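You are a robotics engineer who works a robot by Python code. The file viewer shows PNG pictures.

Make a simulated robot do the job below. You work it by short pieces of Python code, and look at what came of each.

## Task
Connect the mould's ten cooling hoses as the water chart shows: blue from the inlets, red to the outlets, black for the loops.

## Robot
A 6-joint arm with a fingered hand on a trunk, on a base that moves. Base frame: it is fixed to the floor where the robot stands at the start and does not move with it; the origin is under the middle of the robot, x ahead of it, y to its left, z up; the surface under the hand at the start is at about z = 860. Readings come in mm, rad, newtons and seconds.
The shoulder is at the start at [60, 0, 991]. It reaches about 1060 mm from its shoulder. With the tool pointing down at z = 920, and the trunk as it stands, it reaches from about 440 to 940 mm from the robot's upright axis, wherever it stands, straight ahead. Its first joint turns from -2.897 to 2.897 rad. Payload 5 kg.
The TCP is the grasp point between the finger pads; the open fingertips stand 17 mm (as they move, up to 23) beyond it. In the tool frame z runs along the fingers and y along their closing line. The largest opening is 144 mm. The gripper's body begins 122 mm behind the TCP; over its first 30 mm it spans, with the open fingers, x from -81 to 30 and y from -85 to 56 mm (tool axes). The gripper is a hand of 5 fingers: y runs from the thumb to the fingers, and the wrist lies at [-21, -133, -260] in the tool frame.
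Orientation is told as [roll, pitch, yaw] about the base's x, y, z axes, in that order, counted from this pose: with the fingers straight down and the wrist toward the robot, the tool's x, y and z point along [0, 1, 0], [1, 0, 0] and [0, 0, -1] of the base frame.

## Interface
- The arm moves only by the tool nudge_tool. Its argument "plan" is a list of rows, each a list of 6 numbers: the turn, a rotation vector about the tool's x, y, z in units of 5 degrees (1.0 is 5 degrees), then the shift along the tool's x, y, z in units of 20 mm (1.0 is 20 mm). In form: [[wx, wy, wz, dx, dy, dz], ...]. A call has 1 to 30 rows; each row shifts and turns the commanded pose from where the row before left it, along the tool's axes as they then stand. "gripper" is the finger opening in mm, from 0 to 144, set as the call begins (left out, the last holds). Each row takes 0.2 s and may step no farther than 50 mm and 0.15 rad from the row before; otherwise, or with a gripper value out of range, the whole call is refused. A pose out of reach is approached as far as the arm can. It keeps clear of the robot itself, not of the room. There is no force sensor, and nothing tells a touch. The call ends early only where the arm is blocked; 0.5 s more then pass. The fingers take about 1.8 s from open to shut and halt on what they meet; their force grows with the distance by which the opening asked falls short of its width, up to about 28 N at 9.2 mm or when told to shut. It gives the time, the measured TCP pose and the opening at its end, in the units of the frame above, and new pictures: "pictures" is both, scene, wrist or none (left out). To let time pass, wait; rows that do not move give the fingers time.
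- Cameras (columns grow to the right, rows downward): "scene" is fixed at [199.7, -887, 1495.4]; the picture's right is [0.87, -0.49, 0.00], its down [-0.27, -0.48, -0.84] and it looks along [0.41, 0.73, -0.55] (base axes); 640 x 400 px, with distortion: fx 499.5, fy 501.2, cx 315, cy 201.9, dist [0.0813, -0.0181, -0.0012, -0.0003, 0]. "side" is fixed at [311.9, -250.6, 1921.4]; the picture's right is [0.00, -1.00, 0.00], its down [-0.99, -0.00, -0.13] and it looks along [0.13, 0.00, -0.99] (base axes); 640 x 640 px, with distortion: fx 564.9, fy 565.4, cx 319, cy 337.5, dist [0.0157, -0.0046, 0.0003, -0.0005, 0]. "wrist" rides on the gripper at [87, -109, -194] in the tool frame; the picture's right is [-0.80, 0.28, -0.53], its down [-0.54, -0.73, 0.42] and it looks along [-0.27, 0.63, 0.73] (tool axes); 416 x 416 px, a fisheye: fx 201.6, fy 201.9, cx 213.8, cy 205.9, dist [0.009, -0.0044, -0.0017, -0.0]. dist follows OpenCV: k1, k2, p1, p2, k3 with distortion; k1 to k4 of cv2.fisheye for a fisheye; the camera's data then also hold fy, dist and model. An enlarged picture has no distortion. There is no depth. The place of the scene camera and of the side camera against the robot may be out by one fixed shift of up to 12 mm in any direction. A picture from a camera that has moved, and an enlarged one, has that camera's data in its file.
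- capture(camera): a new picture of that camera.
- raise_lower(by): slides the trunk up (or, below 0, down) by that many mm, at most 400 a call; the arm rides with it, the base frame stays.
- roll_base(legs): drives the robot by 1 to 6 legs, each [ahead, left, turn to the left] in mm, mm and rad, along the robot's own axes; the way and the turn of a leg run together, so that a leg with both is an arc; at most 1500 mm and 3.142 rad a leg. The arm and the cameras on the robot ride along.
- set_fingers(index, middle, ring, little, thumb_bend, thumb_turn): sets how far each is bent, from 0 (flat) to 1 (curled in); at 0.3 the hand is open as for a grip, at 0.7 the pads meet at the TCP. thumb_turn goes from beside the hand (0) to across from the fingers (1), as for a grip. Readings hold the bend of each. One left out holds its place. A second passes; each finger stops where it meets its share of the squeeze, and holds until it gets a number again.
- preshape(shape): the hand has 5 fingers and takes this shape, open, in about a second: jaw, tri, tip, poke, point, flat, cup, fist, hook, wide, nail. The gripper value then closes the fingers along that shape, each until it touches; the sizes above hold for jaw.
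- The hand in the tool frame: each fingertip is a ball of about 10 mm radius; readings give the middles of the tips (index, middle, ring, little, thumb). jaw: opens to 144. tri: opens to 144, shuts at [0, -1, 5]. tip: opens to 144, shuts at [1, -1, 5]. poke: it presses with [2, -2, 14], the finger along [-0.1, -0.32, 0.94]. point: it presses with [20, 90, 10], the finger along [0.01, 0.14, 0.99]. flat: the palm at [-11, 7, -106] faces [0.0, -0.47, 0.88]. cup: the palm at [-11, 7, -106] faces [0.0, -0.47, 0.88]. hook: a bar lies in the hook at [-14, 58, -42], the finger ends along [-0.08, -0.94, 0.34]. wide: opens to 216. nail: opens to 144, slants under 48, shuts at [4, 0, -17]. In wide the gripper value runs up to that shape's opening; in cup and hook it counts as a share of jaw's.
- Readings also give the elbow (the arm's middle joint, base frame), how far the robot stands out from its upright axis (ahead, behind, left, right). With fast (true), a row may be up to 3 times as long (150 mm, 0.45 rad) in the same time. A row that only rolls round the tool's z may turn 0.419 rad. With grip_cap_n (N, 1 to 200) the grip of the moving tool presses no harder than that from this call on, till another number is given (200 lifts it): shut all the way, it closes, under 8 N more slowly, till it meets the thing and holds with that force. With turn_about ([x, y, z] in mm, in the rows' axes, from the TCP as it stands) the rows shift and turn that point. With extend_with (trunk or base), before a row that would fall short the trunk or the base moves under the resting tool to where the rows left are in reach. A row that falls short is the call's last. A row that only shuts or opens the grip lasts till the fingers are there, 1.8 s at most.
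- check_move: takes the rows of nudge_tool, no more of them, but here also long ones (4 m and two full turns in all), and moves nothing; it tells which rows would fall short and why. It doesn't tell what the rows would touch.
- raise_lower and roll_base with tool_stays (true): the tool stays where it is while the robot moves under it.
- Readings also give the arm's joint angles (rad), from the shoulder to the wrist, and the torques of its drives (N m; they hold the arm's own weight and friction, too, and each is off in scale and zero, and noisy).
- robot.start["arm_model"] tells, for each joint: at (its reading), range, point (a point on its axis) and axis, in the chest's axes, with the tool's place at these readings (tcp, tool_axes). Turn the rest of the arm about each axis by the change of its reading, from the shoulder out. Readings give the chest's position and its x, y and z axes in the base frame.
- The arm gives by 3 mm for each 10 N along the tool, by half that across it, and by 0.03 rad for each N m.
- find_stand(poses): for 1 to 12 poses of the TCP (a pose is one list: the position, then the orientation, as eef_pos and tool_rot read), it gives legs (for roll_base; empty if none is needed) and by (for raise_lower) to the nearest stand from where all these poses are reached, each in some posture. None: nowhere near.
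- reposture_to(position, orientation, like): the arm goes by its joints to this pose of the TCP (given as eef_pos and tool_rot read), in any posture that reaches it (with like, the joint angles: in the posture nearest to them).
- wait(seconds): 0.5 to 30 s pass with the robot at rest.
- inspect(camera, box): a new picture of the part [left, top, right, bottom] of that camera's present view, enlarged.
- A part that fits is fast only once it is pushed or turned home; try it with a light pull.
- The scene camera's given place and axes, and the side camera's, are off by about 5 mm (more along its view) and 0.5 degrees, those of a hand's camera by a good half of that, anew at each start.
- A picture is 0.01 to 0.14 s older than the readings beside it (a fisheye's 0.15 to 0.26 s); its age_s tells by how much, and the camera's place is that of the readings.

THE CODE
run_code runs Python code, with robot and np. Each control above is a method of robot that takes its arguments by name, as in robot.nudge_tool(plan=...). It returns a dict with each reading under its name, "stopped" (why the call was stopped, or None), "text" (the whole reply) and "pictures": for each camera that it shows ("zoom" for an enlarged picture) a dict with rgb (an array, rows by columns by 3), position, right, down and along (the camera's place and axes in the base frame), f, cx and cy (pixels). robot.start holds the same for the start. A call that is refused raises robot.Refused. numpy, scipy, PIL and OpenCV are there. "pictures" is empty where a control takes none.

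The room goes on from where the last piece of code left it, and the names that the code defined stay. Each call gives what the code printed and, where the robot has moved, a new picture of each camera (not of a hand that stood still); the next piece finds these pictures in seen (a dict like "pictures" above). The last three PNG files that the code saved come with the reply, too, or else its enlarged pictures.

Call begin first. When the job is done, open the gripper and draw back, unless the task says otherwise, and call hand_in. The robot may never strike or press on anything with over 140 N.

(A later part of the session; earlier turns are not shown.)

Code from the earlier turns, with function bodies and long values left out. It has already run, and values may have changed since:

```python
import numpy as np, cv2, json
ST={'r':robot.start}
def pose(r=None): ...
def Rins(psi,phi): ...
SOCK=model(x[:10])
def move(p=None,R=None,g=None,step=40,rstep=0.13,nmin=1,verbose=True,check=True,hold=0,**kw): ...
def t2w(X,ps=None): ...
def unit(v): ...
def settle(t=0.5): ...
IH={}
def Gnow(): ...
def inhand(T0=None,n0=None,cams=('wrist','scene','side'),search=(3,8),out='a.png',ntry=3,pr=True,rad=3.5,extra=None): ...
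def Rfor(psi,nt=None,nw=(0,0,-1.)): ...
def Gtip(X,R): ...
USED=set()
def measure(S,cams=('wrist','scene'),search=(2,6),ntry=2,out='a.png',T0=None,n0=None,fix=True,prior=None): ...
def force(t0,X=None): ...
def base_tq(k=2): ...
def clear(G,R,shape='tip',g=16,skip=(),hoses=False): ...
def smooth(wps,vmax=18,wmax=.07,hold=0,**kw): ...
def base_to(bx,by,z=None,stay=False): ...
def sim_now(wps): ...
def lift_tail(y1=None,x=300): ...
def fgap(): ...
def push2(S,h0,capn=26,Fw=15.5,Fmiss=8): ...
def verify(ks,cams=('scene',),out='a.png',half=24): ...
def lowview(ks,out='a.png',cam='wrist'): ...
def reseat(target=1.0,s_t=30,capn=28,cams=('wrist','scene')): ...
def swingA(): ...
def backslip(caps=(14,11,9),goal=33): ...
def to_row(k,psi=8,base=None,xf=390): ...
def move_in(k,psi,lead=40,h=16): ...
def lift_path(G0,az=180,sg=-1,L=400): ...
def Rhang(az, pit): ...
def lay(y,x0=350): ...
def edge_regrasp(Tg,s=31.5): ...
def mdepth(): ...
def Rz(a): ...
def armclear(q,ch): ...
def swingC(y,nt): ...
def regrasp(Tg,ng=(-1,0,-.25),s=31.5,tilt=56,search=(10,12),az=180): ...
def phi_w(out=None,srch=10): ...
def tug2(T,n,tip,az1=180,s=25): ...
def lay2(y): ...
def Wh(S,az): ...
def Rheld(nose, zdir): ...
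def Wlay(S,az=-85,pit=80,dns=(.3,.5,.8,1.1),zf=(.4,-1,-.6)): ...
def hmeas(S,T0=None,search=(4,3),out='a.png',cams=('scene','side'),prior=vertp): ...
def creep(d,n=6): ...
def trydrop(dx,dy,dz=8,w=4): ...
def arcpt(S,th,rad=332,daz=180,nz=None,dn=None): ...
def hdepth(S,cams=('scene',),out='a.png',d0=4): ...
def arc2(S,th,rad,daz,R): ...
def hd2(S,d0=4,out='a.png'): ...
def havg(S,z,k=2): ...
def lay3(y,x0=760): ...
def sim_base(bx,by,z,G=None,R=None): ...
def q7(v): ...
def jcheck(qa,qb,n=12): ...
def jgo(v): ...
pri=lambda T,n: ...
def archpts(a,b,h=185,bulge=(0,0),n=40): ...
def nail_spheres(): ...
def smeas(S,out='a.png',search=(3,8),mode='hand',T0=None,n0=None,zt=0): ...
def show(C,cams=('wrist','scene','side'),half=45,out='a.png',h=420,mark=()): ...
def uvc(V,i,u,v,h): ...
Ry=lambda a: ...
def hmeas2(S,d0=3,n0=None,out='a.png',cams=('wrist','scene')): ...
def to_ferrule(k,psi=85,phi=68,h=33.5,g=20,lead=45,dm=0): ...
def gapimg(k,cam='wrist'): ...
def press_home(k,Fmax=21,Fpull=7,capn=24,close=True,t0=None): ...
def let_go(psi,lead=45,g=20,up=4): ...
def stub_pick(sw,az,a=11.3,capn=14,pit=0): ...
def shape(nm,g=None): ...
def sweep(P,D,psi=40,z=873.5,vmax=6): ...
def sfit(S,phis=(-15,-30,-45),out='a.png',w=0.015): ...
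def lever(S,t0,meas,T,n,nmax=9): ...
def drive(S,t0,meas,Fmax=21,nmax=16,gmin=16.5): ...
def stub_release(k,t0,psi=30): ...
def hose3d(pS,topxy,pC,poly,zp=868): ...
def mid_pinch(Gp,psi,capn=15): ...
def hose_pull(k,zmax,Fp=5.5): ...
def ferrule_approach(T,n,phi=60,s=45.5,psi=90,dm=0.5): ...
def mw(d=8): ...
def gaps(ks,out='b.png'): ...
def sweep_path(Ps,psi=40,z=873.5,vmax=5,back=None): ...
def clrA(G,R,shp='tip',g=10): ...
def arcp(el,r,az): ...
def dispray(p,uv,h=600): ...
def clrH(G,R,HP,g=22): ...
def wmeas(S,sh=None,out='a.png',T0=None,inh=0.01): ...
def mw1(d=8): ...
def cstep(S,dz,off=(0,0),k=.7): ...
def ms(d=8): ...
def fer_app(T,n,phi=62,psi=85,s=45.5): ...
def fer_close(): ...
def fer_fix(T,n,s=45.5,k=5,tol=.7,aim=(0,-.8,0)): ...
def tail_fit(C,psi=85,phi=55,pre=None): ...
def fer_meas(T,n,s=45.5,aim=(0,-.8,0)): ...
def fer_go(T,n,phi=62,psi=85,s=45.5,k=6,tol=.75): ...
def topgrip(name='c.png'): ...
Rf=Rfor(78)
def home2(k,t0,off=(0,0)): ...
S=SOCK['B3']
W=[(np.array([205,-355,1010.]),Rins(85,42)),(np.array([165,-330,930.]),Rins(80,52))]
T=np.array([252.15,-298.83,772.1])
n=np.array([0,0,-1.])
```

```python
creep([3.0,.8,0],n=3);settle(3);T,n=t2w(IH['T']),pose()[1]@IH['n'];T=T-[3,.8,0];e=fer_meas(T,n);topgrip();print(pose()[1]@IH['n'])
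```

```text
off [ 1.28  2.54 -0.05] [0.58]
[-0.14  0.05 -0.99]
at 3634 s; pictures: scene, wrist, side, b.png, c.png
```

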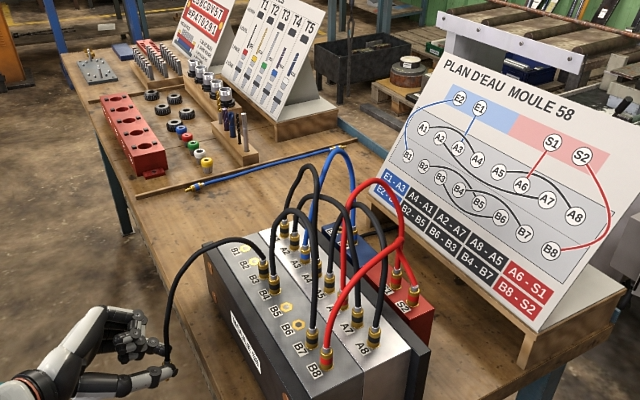

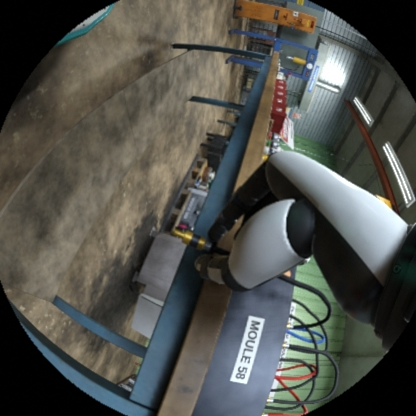

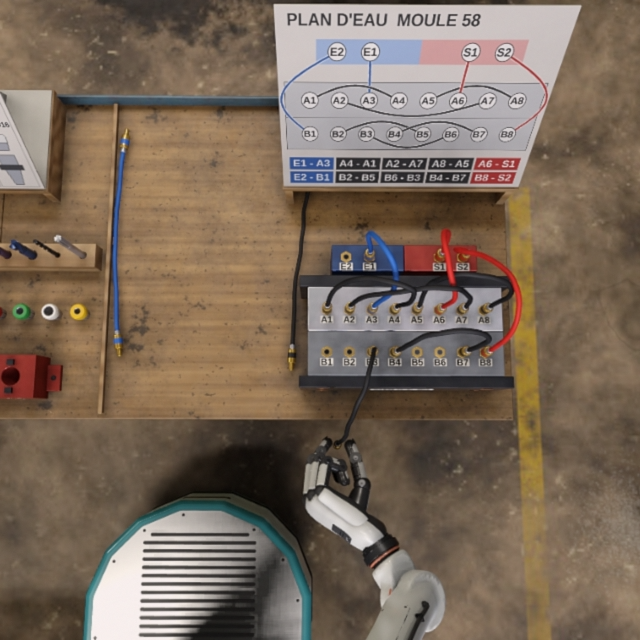

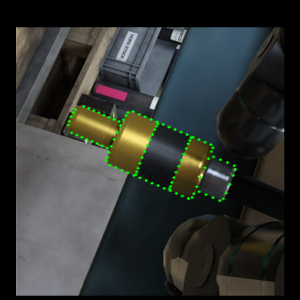

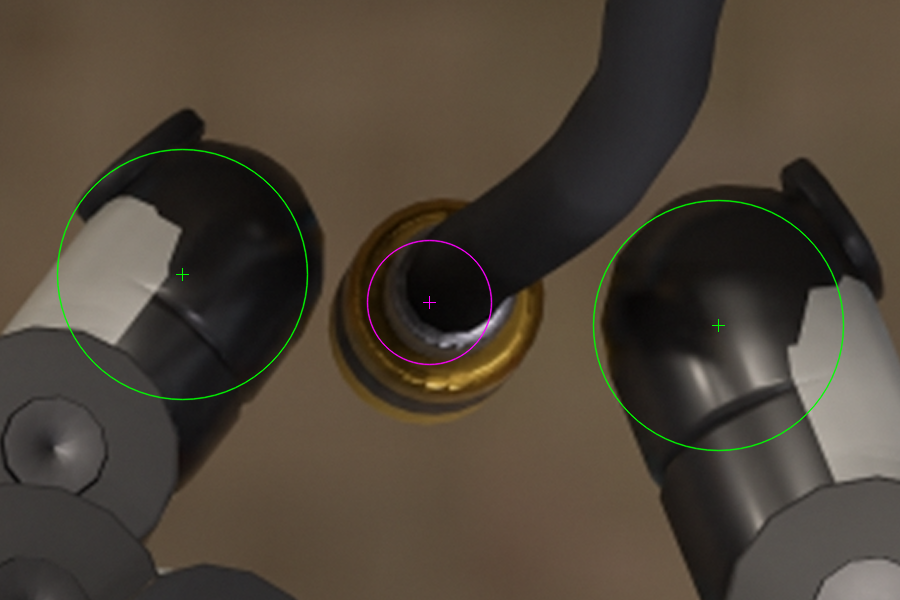

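```python
fer_close();settle(.5);topgrip()
T,n=inhand(cams=('wrist','side'),search=(2,6));assert fgap()>24.5
S=SOCK['B6'];Rf=Rfor(80)
W=[(np.array([232,-325,900.]),Rins(85,64)),(np.array([245,-380,1010.]),Rf),(np.array([300,-440,1055.]),Rf),(Gtip(S+[-40,0,28],Rf),Rf)]
print(clear(Gtip(S+[0,0,-14],Rf),Rf,'tip',10),clrA(Gtip(S+[0,0,-14],Rf),Rf));assert sim_now(W+[(Gtip(S+[0,0,-18],Rf),Rf)])
smooth(W[:2],vmax=10,wmax=.05);settle(.5);print(fgap());assert fgap()>22
smooth(W[2:],vmax=10,wmax=.05);settle(.8);print(fgap())
T,n=inhand(search=(3,8))
```

```text
gap 24.417616591305546
tip [ 249.16 -288.5   766.05] n [-0.17  0.11 -0.98] ([0.19, 0.11], [0.0, 0.0]) | tool T [48.72  7.85 21.19] n [0.95 0.1  0.3 ] phi 72.3 s 47.1 off [-0.85  5.4   0.96] w 0.2
Traceback (most recent call last):
  File "code438", line 2, in <module>
    T,n=inhand(cams=('wrist','side'),search=(2,6));assert fgap()>24.5
                                                          ^^^^^^^^^^^
AssertionError
at 3638 s; pictures: scene, wrist, side, c.png, a.png
```

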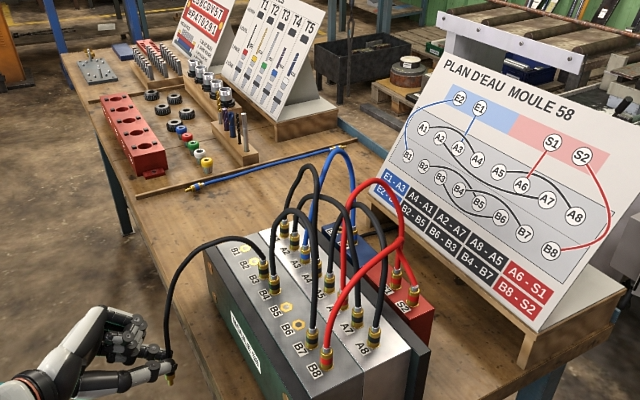

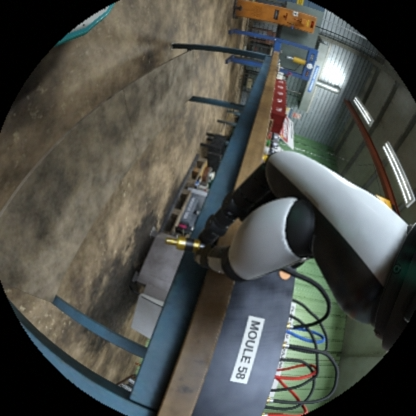

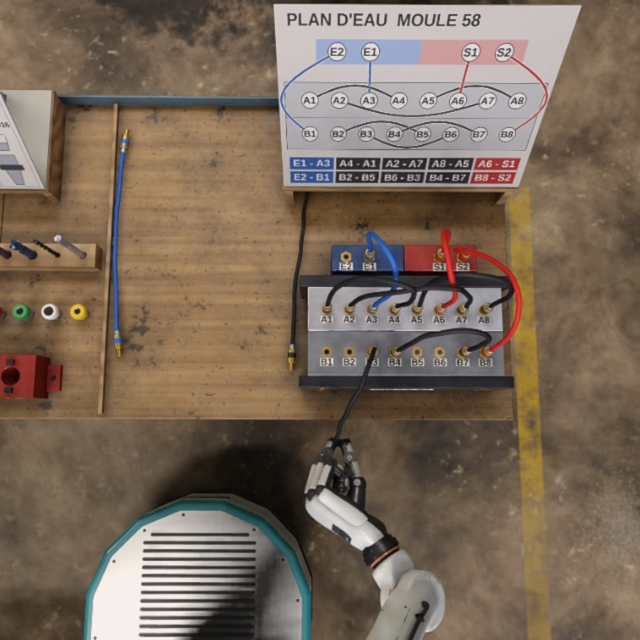

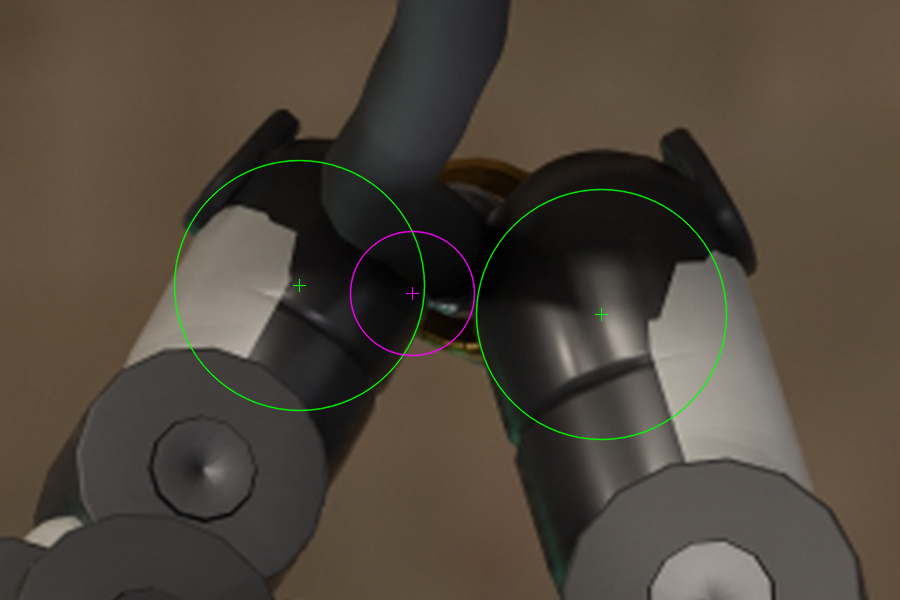

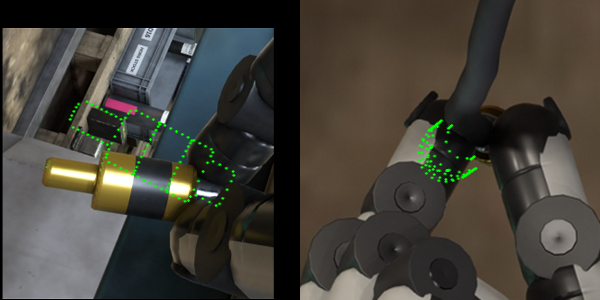

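```python
n0=np.array([0,-.1,-1.]);T,n=inhand(T0=Gnow()+52*unit(n0),n0=n0,cams=('wrist','scene'),search=(5,10));print(ST['r']['fingertips'])
```

```text
tip [ 254.28 -305.24  765.12] n [-0.14 -0.21 -0.97] ([0.49, 0.32], [0.4, 1.3]) | tool T [46.41 -8.37 27.44] n [ 0.91 -0.22  0.34] phi 69.3 s 46.7 off [-1.03  4.14  5.44] w 0.2
[[6.7, 10.0, 6.9], [-11.9, -2.8, -84.1], [-36.0, -5.3, -92.8], [-53.2, -8.3, -100.2], [3.1, -14.1, 5.0]]
at 3638 s; pictures: a.png
```

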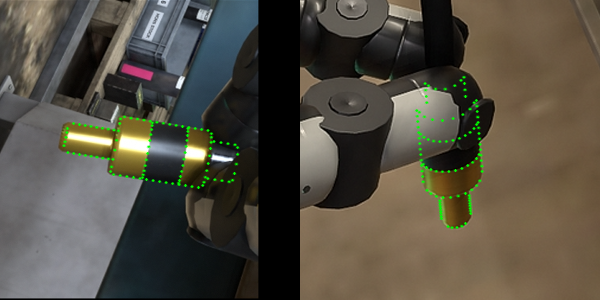

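```python
move(g=22,verbose=False,hold=4,grip_cap_n=200);settle(6)
n0=np.array([-.05,0,-1.]);T,n=inhand(T0=Gnow()+46*unit(n0),n0=n0,cams=('wrist','scene'),search=(5,10));topgrip();print(ST['r']['fingertips'])
```

```text
tip [ 250.9  -294.83  768.81] n [-0.16  0.03 -0.99] ([0.6, 0.23], [0.2, 0.6]) | tool T [45.19  1.71 21.92] n [0.95 0.01 0.32] phi 71.5 s 48.1 off [-0.57  2.32  1.64] w 23.6
[[0.7, 20.7, 5.8], [-11.3, -5.2, -67.5], [-34.8, -10.4, -78.6], [-51.1, -11.8, -88.4], [-0.3, -22.9, 4.2]]
at 3646 s; pictures: scene, wrist, side, a.png, c.png
```

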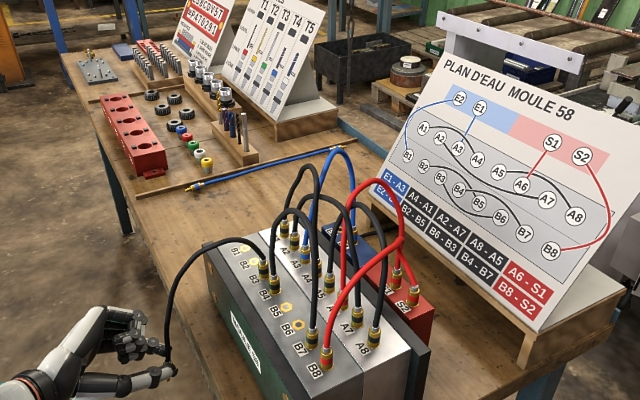

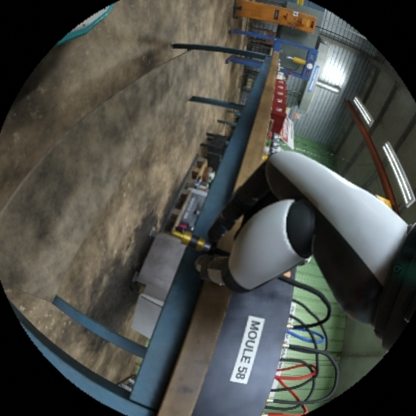

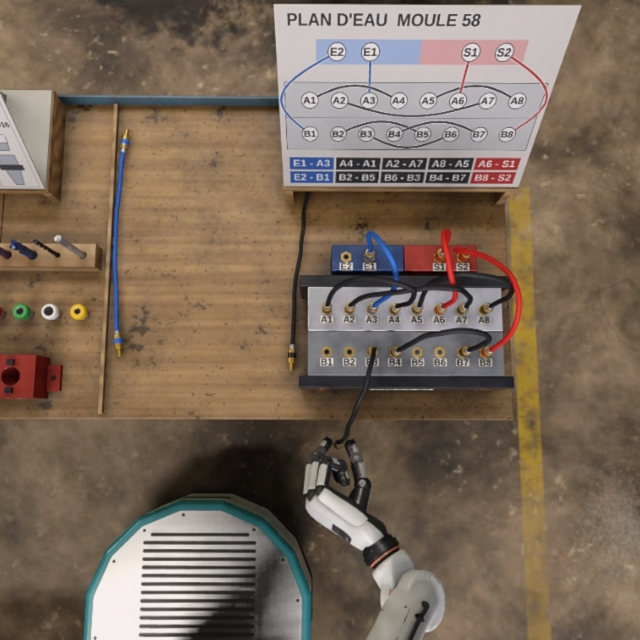

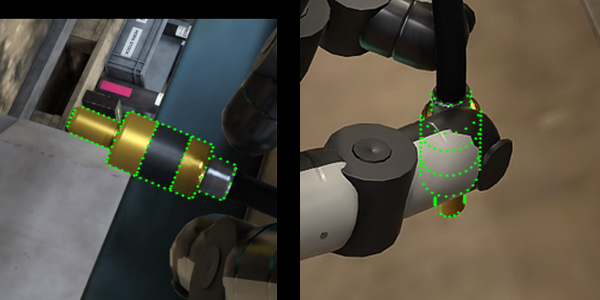

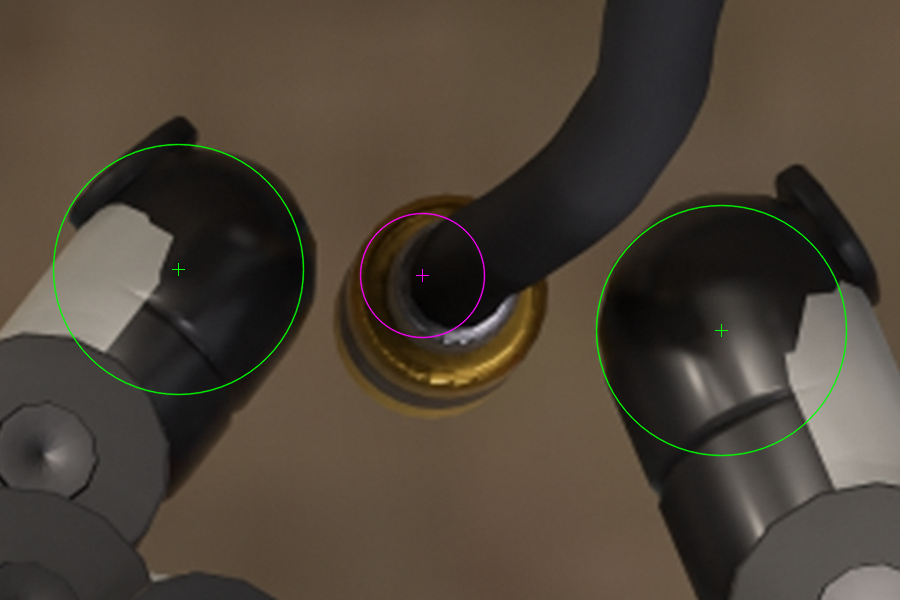

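```python
creep([.5,.5,-3.2],n=3);settle(1.5)
T,n=inhand(T0=T,n0=n,cams=('wrist','scene'),search=(2,4));topgrip()
```

```text
tip [ 250.87 -295.76  769.83] n [-0.16  0.04 -0.99] ([0.59, 0.22], [0.3, 0.8]) | tool T [42.95  0.79 22.03] n [0.95 0.02 0.32] phi 71.1 s 46.0 off [-0.75  1.01  2.15] w 23.6
at 3649 s; pictures: scene, wrist, side, a.png, c.png
```

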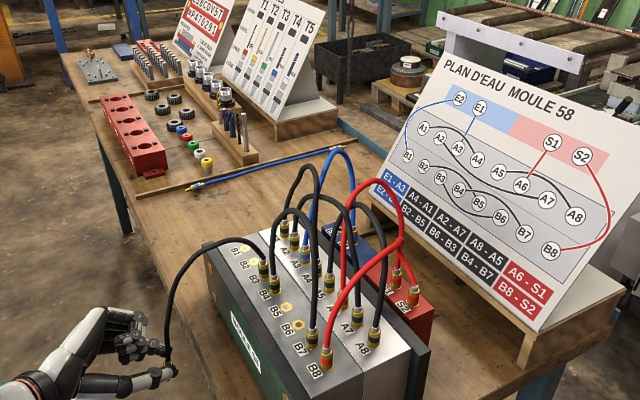

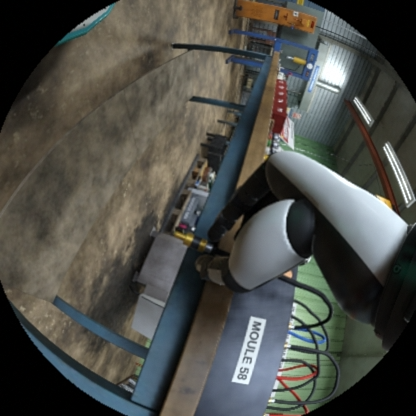

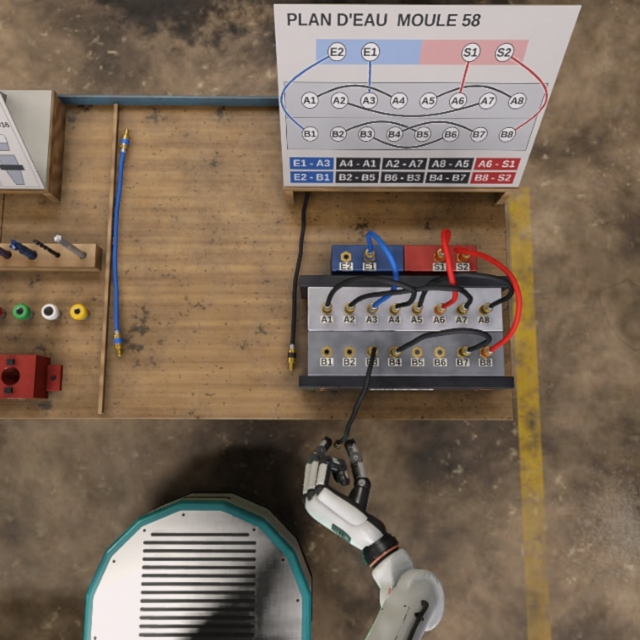

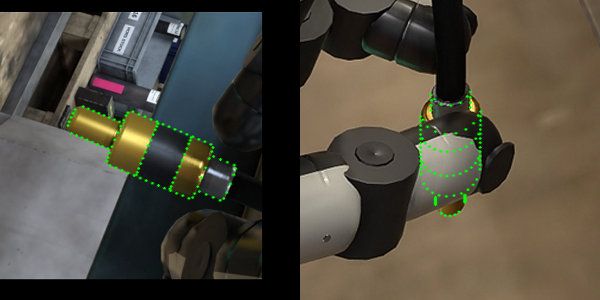

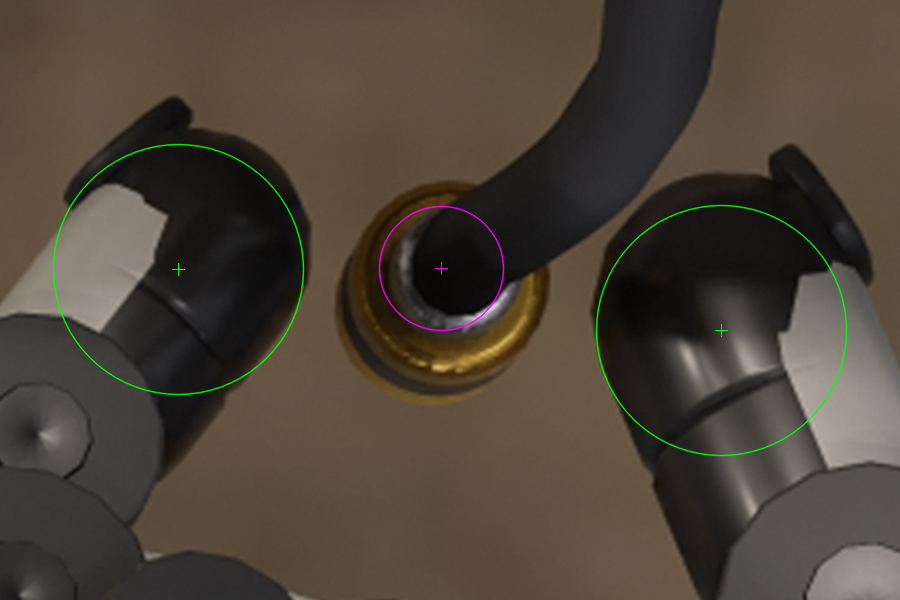

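```python
creep([0,0,-1.2],n=2);settle(1);fer_close();settle(.5)
T,n=inhand(cams=('wrist','scene'),search=(3,8));topgrip();print(ST['r']['fingertips'])
```

```text
gap 27.66098335200685
tip [ 250.99 -298.3   767.89] n [-0.09  0.01 -1.  ] ([0.49, 0.24], [0.0, 0.1]) | tool T [44.6  -2.59 21.35] n [ 0.92 -0.    0.39] phi 67.1 s 46.7 off [ 0.7  -0.96 -1.66] w 3.3
[[1.7, 12.4, 5.3], [-12.6, -3.1, -83.3], [-36.7, -6.1, -92.8], [-52.9, -7.9, -99.9], [0.1, -15.2, 4.4]]
at 3654 s; pictures: scene, wrist, side, a.png, c.png
```

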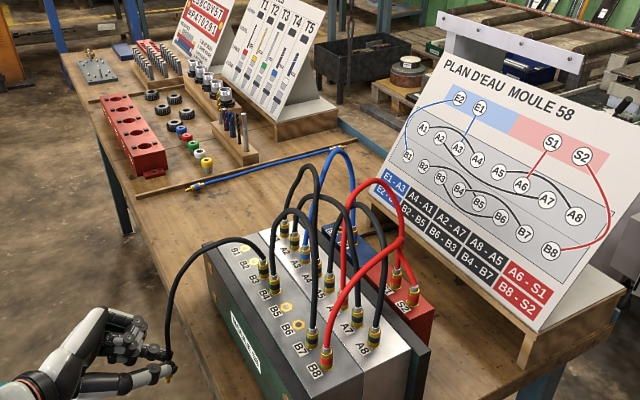

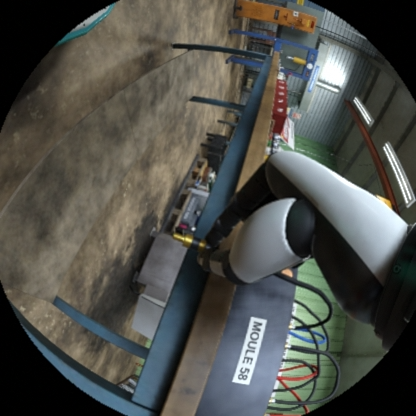

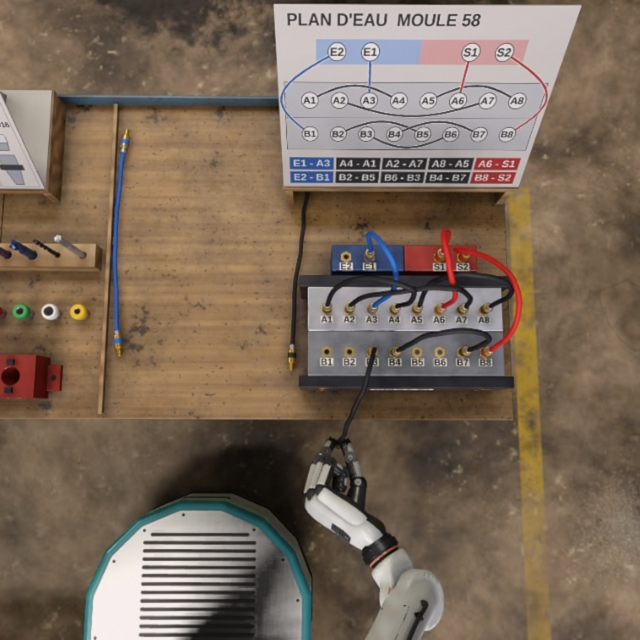

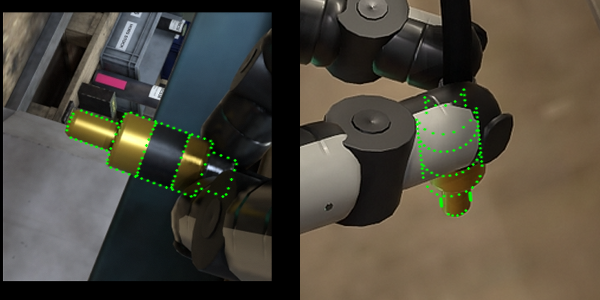

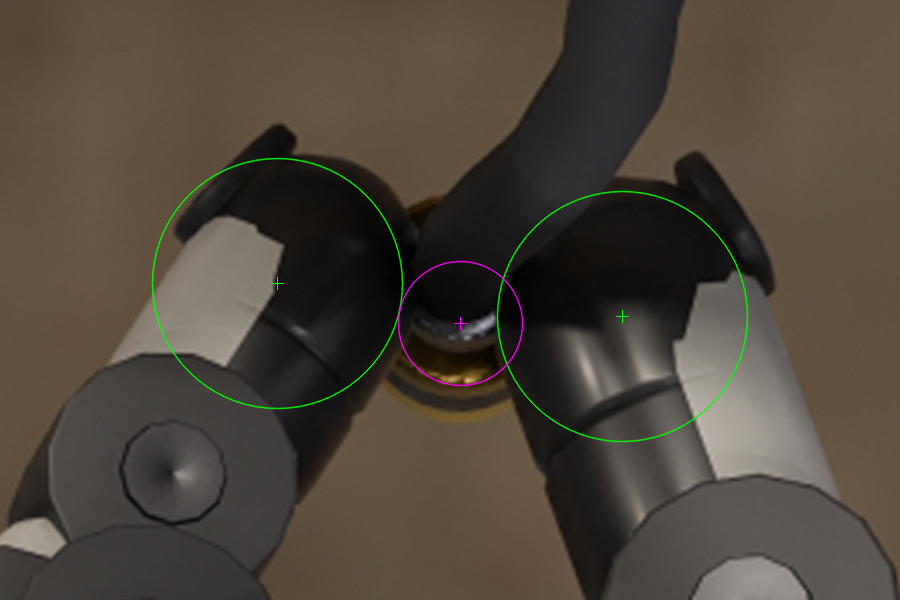

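```python
IH['n']=unit([.94,0,.335]);IH['T']=np.array([44.,-1.4,20.5])
S=SOCK['B6'];Rf=Rfor(80)
W=[(np.array([232,-325,900.]),Rins(85,66)),(np.array([245,-380,1010.]),Rf),(np.array([300,-440,1055.]),Rf),(Gtip(S+[-40,0,28],Rf),Rf)]
print(clear(Gtip(S+[0,0,-14],Rf),Rf,'tip',10),clrA(Gtip(S+[0,0,-14],Rf),Rf));print(sim_now(W+[(Gtip(S+[0,0,-18],Rf),Rf)]))
assert sim_now(W[:2]);smooth(W[:2],vmax=10,wmax=.05);settle(.5);print(fgap());assert fgap()>22
assert sim_base(-235,-30,1175);base_to(-235,-30,1175,stay=True)
assert sim_now(W[2:]+[(Gtip(S+[0,0,-18],Rf),Rf)])
smooth(W[2:],vmax=10,wmax=.05);settle(.8);print(fgap())
T,n=inhand(search=(3,8))
```

```text
{'B7': 9, 'mould': 23, 'B4': 27} {'B7': (10, 33), 'B4': (25, 69), 'B8': (47, 37)}
sim margin 0.62 s6 1.62 [ 1.06  1.13  0.97 -1.28 -1.71  0.22]
True
sim margin 0.83 s6 1.62 [ 1.26  0.74  1.69 -1.33 -1.79 -0.1 ]
27.66098335200685
base sim margin 0.53 s6 1.70 [ 1.22  0.57  2.04 -1.32 -1.7  -0.32]
base [-240.6, -27.3, 0.002] None [1.222, 0.564, 0.0, 2.03, -1.321, -1.7, -0.298]
chest [-238.7, -28.2, 1170.5] G [ 243.97 -380.22 1008.64] q [ 1.22  0.56  2.03 -1.32 -1.7  -0.3 ]
sim margin 0.66 s6 1.59 [ 1.    0.88  1.46 -1.25 -1.59 -0.06]
26.265186083483208
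tip [ 391.32 -469.32  999.11] n [ 0.21 -0.13 -0.97] ([0.53, 0.34, 0.25], [0.3, 0.5, 0.7]) | tool T [39.07 -4.98 32.46] n [ 0.84 -0.09  0.54] phi 57.1 s 46.7 off [-0.87  1.55  1.61] w 3.1
at 3669 s; pictures: scene, wrist, side, a.png
```

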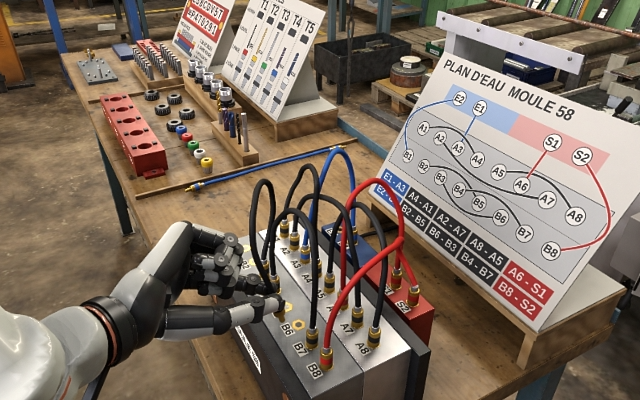

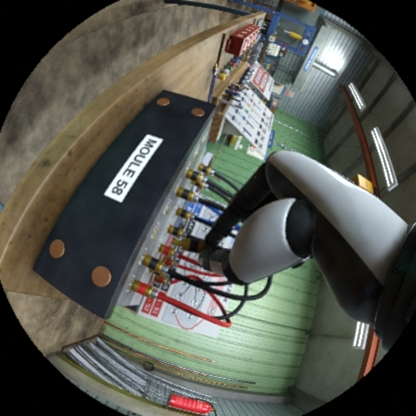

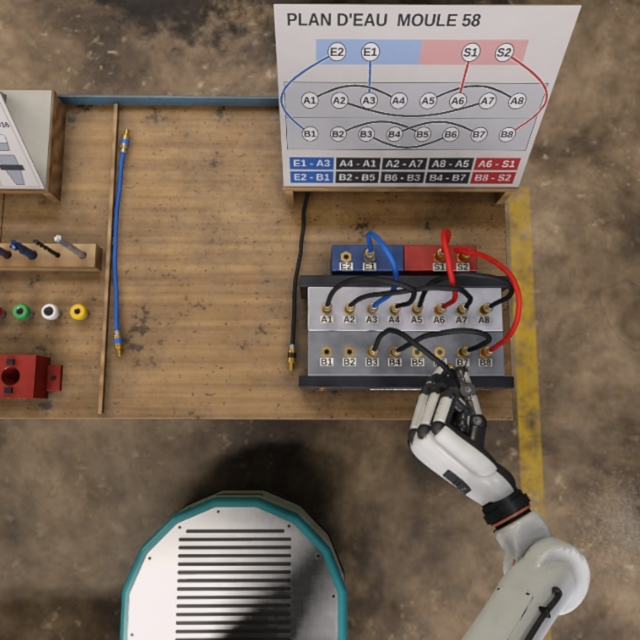

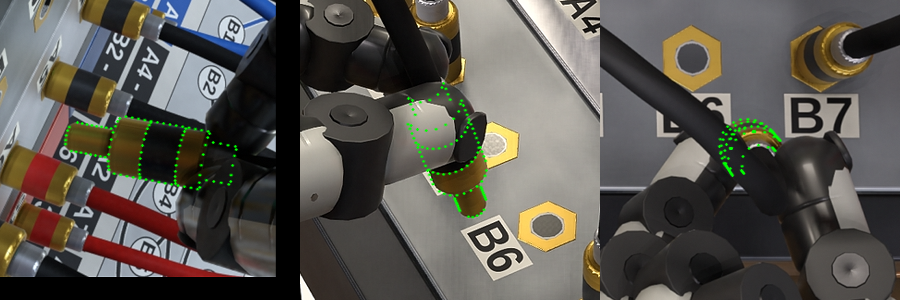

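```python
Rf=Rfor(80);W=[(Gtip(S+[-15,0,20],Rf),Rf)];assert sim_now(W+[(Gtip(S+[0,0,-18],Rf),Rf)]);print(clear(Gtip(S+[0,0,-14],Rf),Rf,'tip',10));smooth(W,vmax=8,wmax=.04);settle(.8)
T,n=inhand(search=(3,8))
Rf=Rfor(80);W=[(Gtip(S+[0,0,9],Rf),Rf)];smooth(W,vmax=6,wmax=.04);settle(.8)
T,n=measure(S,fix=False);print(Gnow()-S)
```

```text
sim margin 0.97 s6 1.60 [ 0.99  0.88  1.32 -1.41 -1.6   0.32]
{'B7': 9, 'mould': 21, 'B4': 32}
tip [ 416.75 -466.82  991.46] n [ 0.22 -0.06 -0.97] ([0.56, 0.38, 0.06], [0.1, 0.2, 0.0]) | tool T [30.6  -4.79 43.24] n [ 0.69 -0.11  0.72] phi 43.9 s 47.3 off [-2.95  2.48  3.22] w 3.3
tip-socket [ 0.75 -0.98  8.4 ] n [-0.    0.01 -1.  ] tilt 0.4 ([0.59, 0.28], [0.2, 0.2]) | tool T [30.3  -4.42 42.4 ] n [ 0.69 -0.11  0.71] w 3.3
[-3.68 -2.97 54.89]
at 3675 s; pictures: scene, wrist, side, a.png
```

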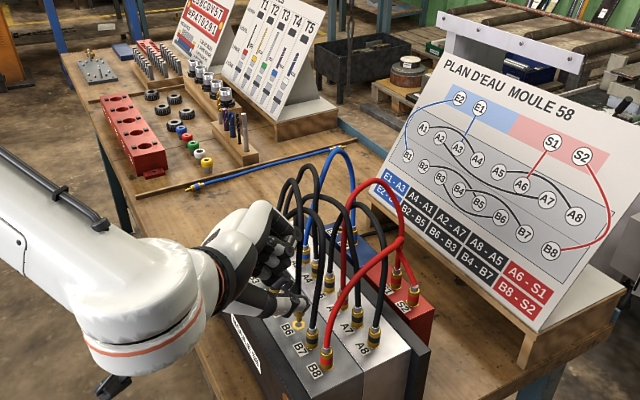

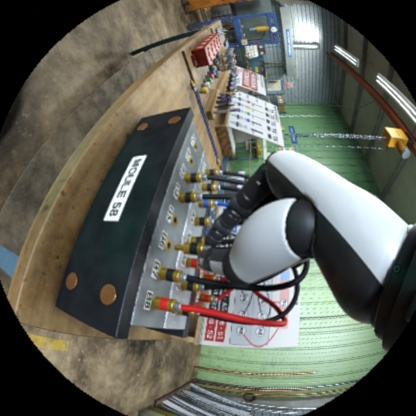

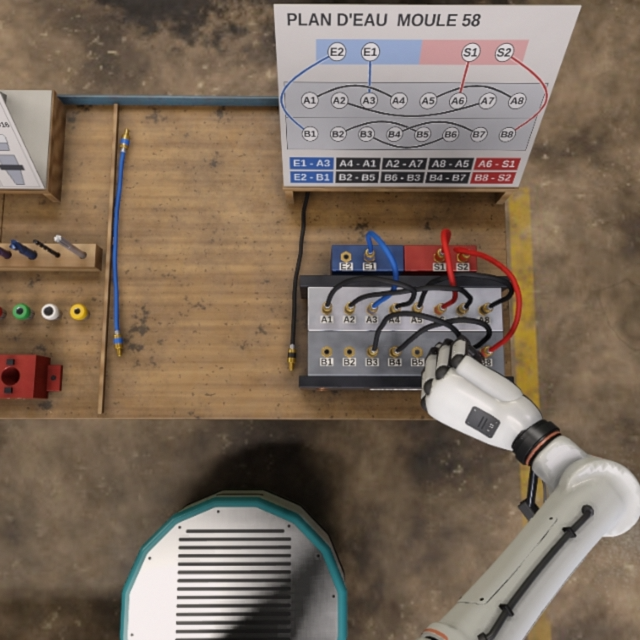

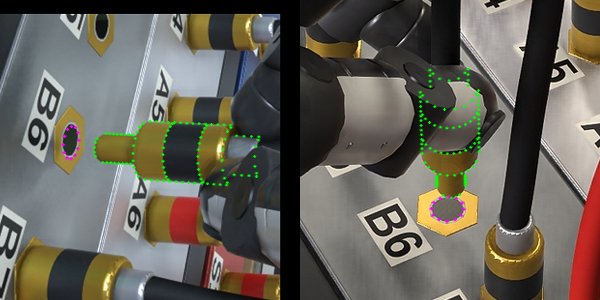

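```python
creep(S+[0,0,3]-T,n=5);settle(.8);T,n=measure(S,fix=False);t0=base_tq()
creep(np.r_[(S-T)[:2]*.6,-6.5],n=4);settle(.5);print(np.round(force(t0),1),np.round(Gnow()-S,1),fgap());T,n=mw(4)
V=show(S+[0,0,20],cams=('wrist','scene'),half=34,h=450,out='b.png',mark=[S])
```

```text
tip-socket [-0.32 -0.43  3.1 ] n [ 0.    0.01 -1.  ] tilt 0.6 ([0.6, 0.28], [0.2, 0.2]) | tool T [30.27 -5.45 43.38] n [ 0.69 -0.1   0.72] w 3.3
[0.2 0.1 0. ] [-3.9 -2.4 43.7] 25.79418539128538
tip-S [ 0.   0.3 -3.4] top leans [ 0.   -0.01] ([0.53, 0.25], [0.1, 0.1]) gap 25.8
at 3679 s; pictures: scene, wrist, side, a.png, b.png
```

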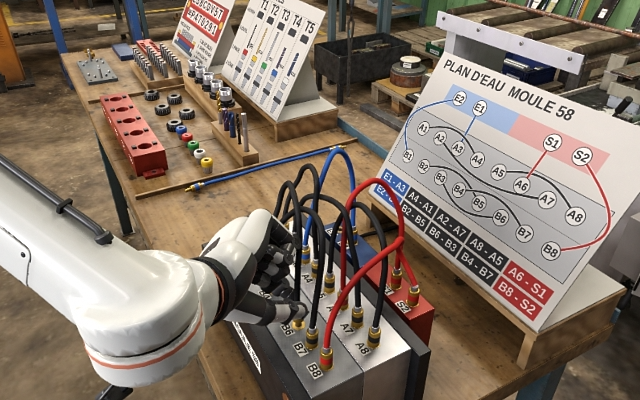

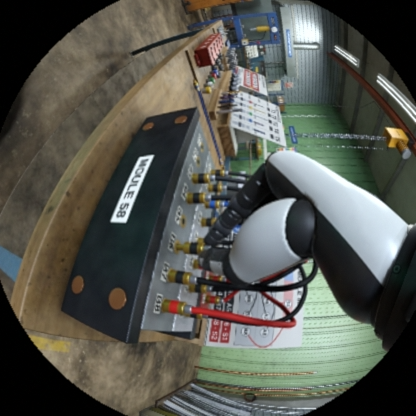

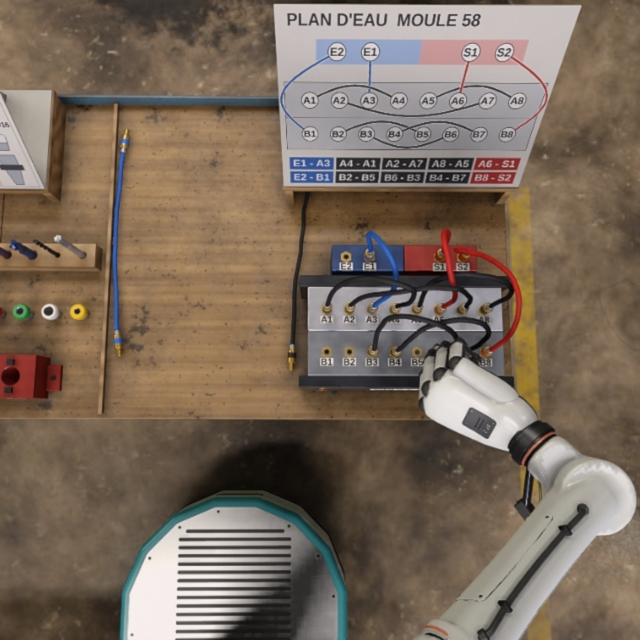

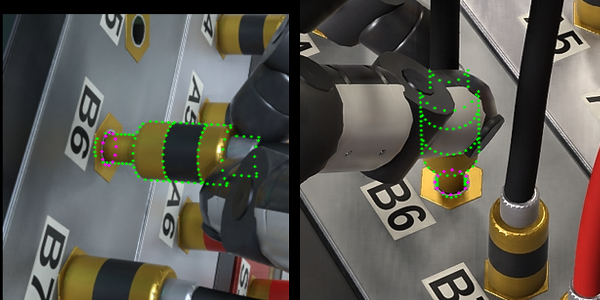

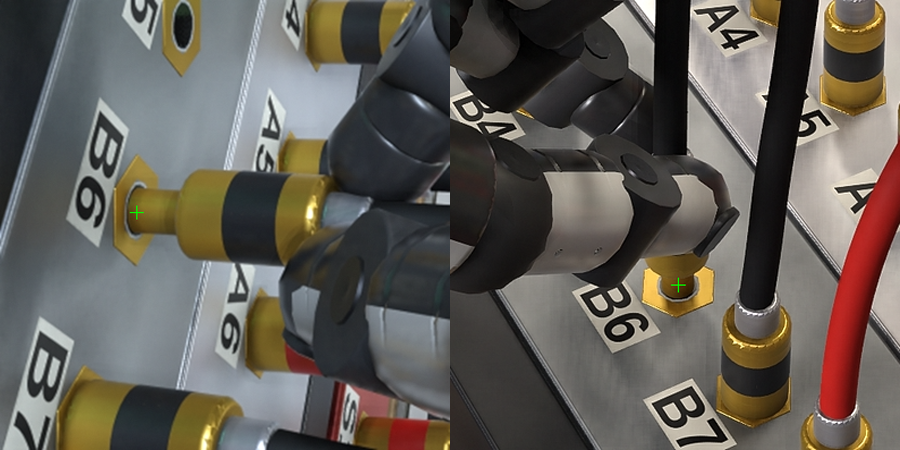

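```python
for i in range(6):
    F=cstep(S,-1.9,off=(-3.3,-2),k=.3)
    if F[2]>9 or fgap()<21: break
T,n=mw(8)
V=show(S+[0,0,18],cams=('wrist','scene'),half=32,h=450,out='b.png',mark=[S])
```

```text
F [ 0.1 -0.3  2. ] G [-4.1 -0.5 41.9] gap 25.8
F [0.2 0.3 3.4] G [-5.3 -1.9 40.7] gap 25.1
F [0.1 0.3 3.7] G [-5.2 -1.6 38.9] gap 25.1
F [-0.   0.5  4.8] G [-3.  -2.2 38.7] gap 25.1
F [0.4 0.5 6.3] G [-3.6 -2.1 37.3] gap 25.1
F [-0.1  0.6  8.3] G [-3.8 -2.9 36.3] gap 25.8
tip-S [ 0.3  0.4 -7.1] top leans [-0.09 -0.06] ([0.44, 0.17], [0.5, 0.5]) gap 25.8
at 3687 s; pictures: scene, wrist, side, a.png, b.png
```

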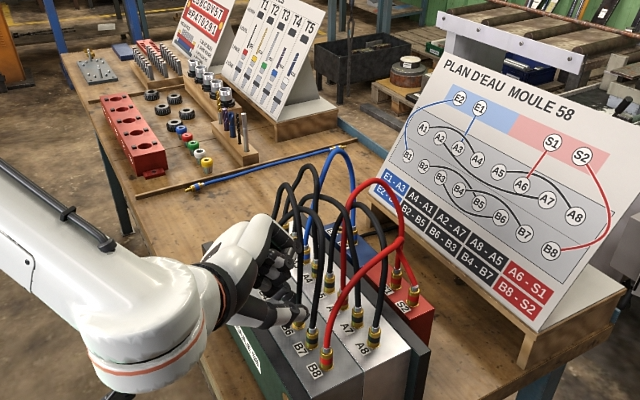

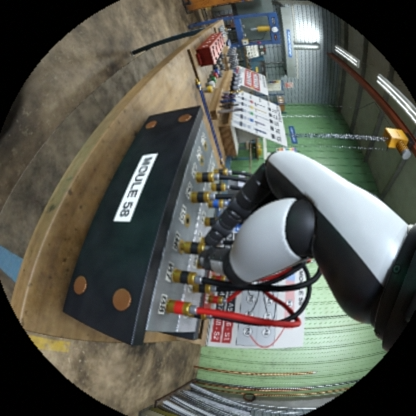

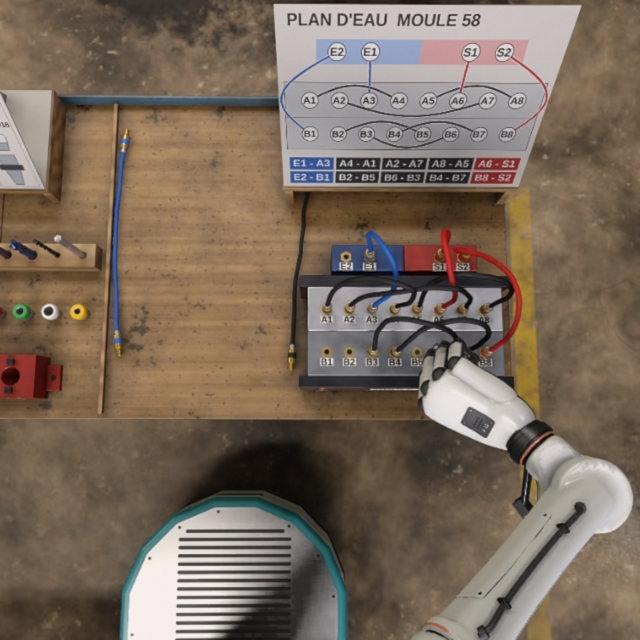

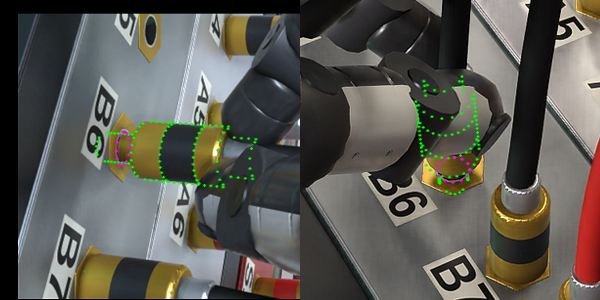

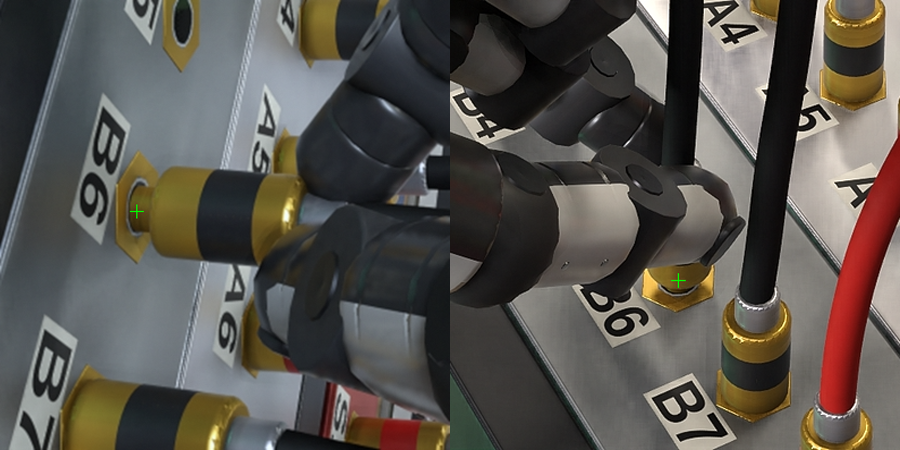

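```python
ok=home2('B6',t0,off=(-2.5,-1.6))
V=show(S+[0,0,18],cams=('wrist','scene'),half=32,h=450,out='b.png',mark=[S])
```

```text
F [0.2 1.2 9.4] G [-2.8 -2.4 36.7] gap 25.8
F [ 0.1  1.5 11.9] G [-3.8 -1.2 36. ] gap 25.4
F [-1.4  2.5 14.3] G [-2.  -2.4 35.7] gap 25.4
F [-0.   2.2 15.2] G [-3.2 -1.5 33.9] gap 25.4
F [-1.1  2.7 12.9] G [-4.  -0.4 31.4] gap 25.4
F [-1.4  3.1 14.8] G [-4.1 -0.5 30.9] gap 25.4
F [-2.7  5.3 18.2] G [-4.  -1.3 31.1] gap 25.4
24/31.0/g25 UP 18/31.3/g25 11/31.5/g25 5/30.8/g25 2/31.1/g25 -2/30.6/g25 -7/31.0/g25 -11/34.3/g25
at 3705 s; pictures: scene, wrist, side, a.png, b.png
```

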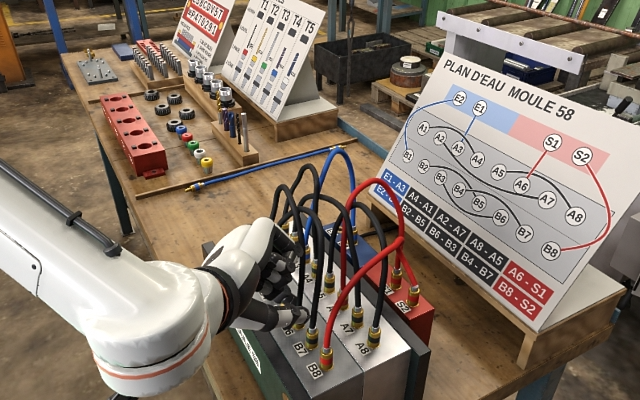

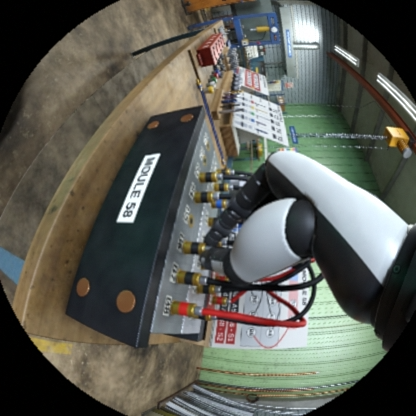

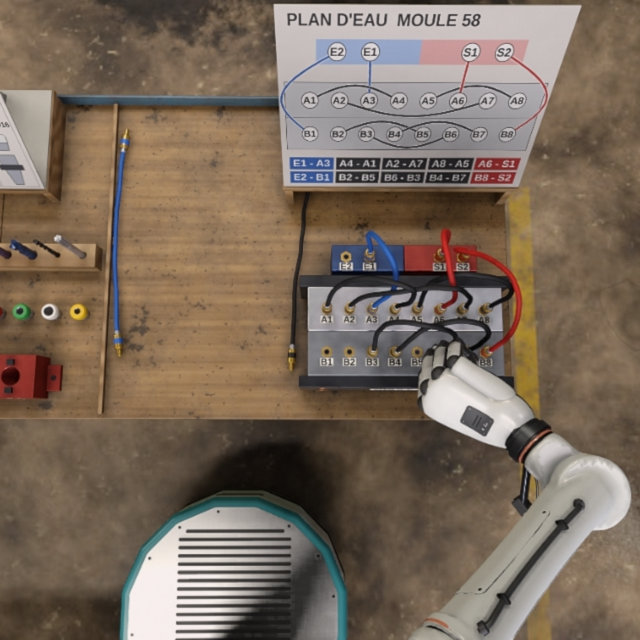

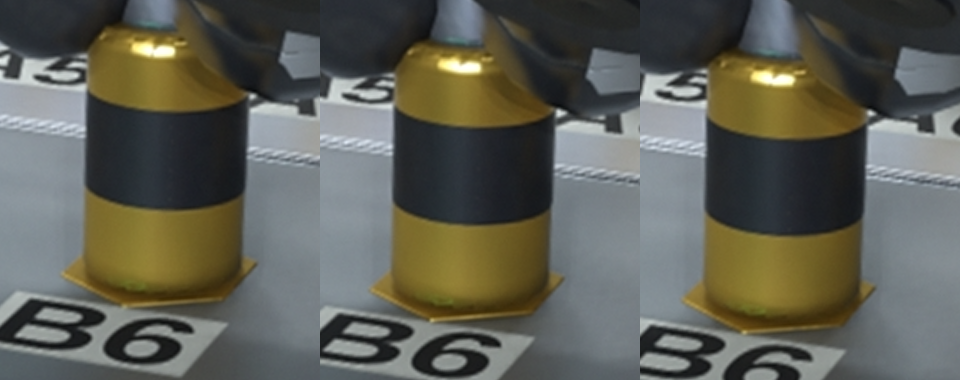

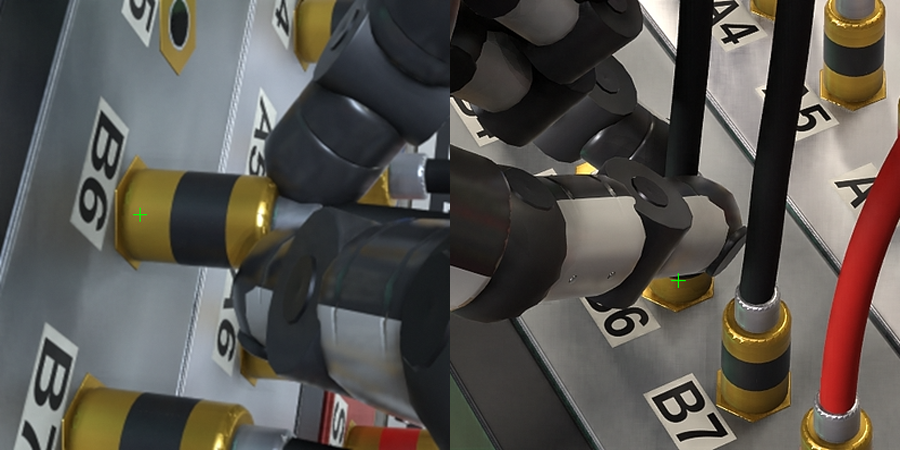

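```python
let_go(80,60,g=14,up=8);USED.add('B6')
V=to_ferrule('B3',psi=80,phi=64,lead=55,g=15)
press_home('B3',Fmax=20)
let_go(80,60,g=15,up=8)
gaps(['B3','B4','B6','B7'])
```

```text
{'B4': 7, 'mould': 23, 'A3': 51}
sim margin 0.62 s6 1.40 [ 0.87  0.64  1.8  -1.28 -1.4  -0.13]
err [ 1.35  0.38 -0.1 ] [-1.11  0.51 33.6 ]
7/34.0/g26 12/33.7/g26 14/33.5/g25 18/33.0/g24 22/32.7/g25 UP 15/33.0/g25 8/33.5/g25 -1/31.8/g25 -5/33.1/g24 -11/33.8/g26
at 3736 s; pictures: scene, wrist, side, a.png, b.png
```

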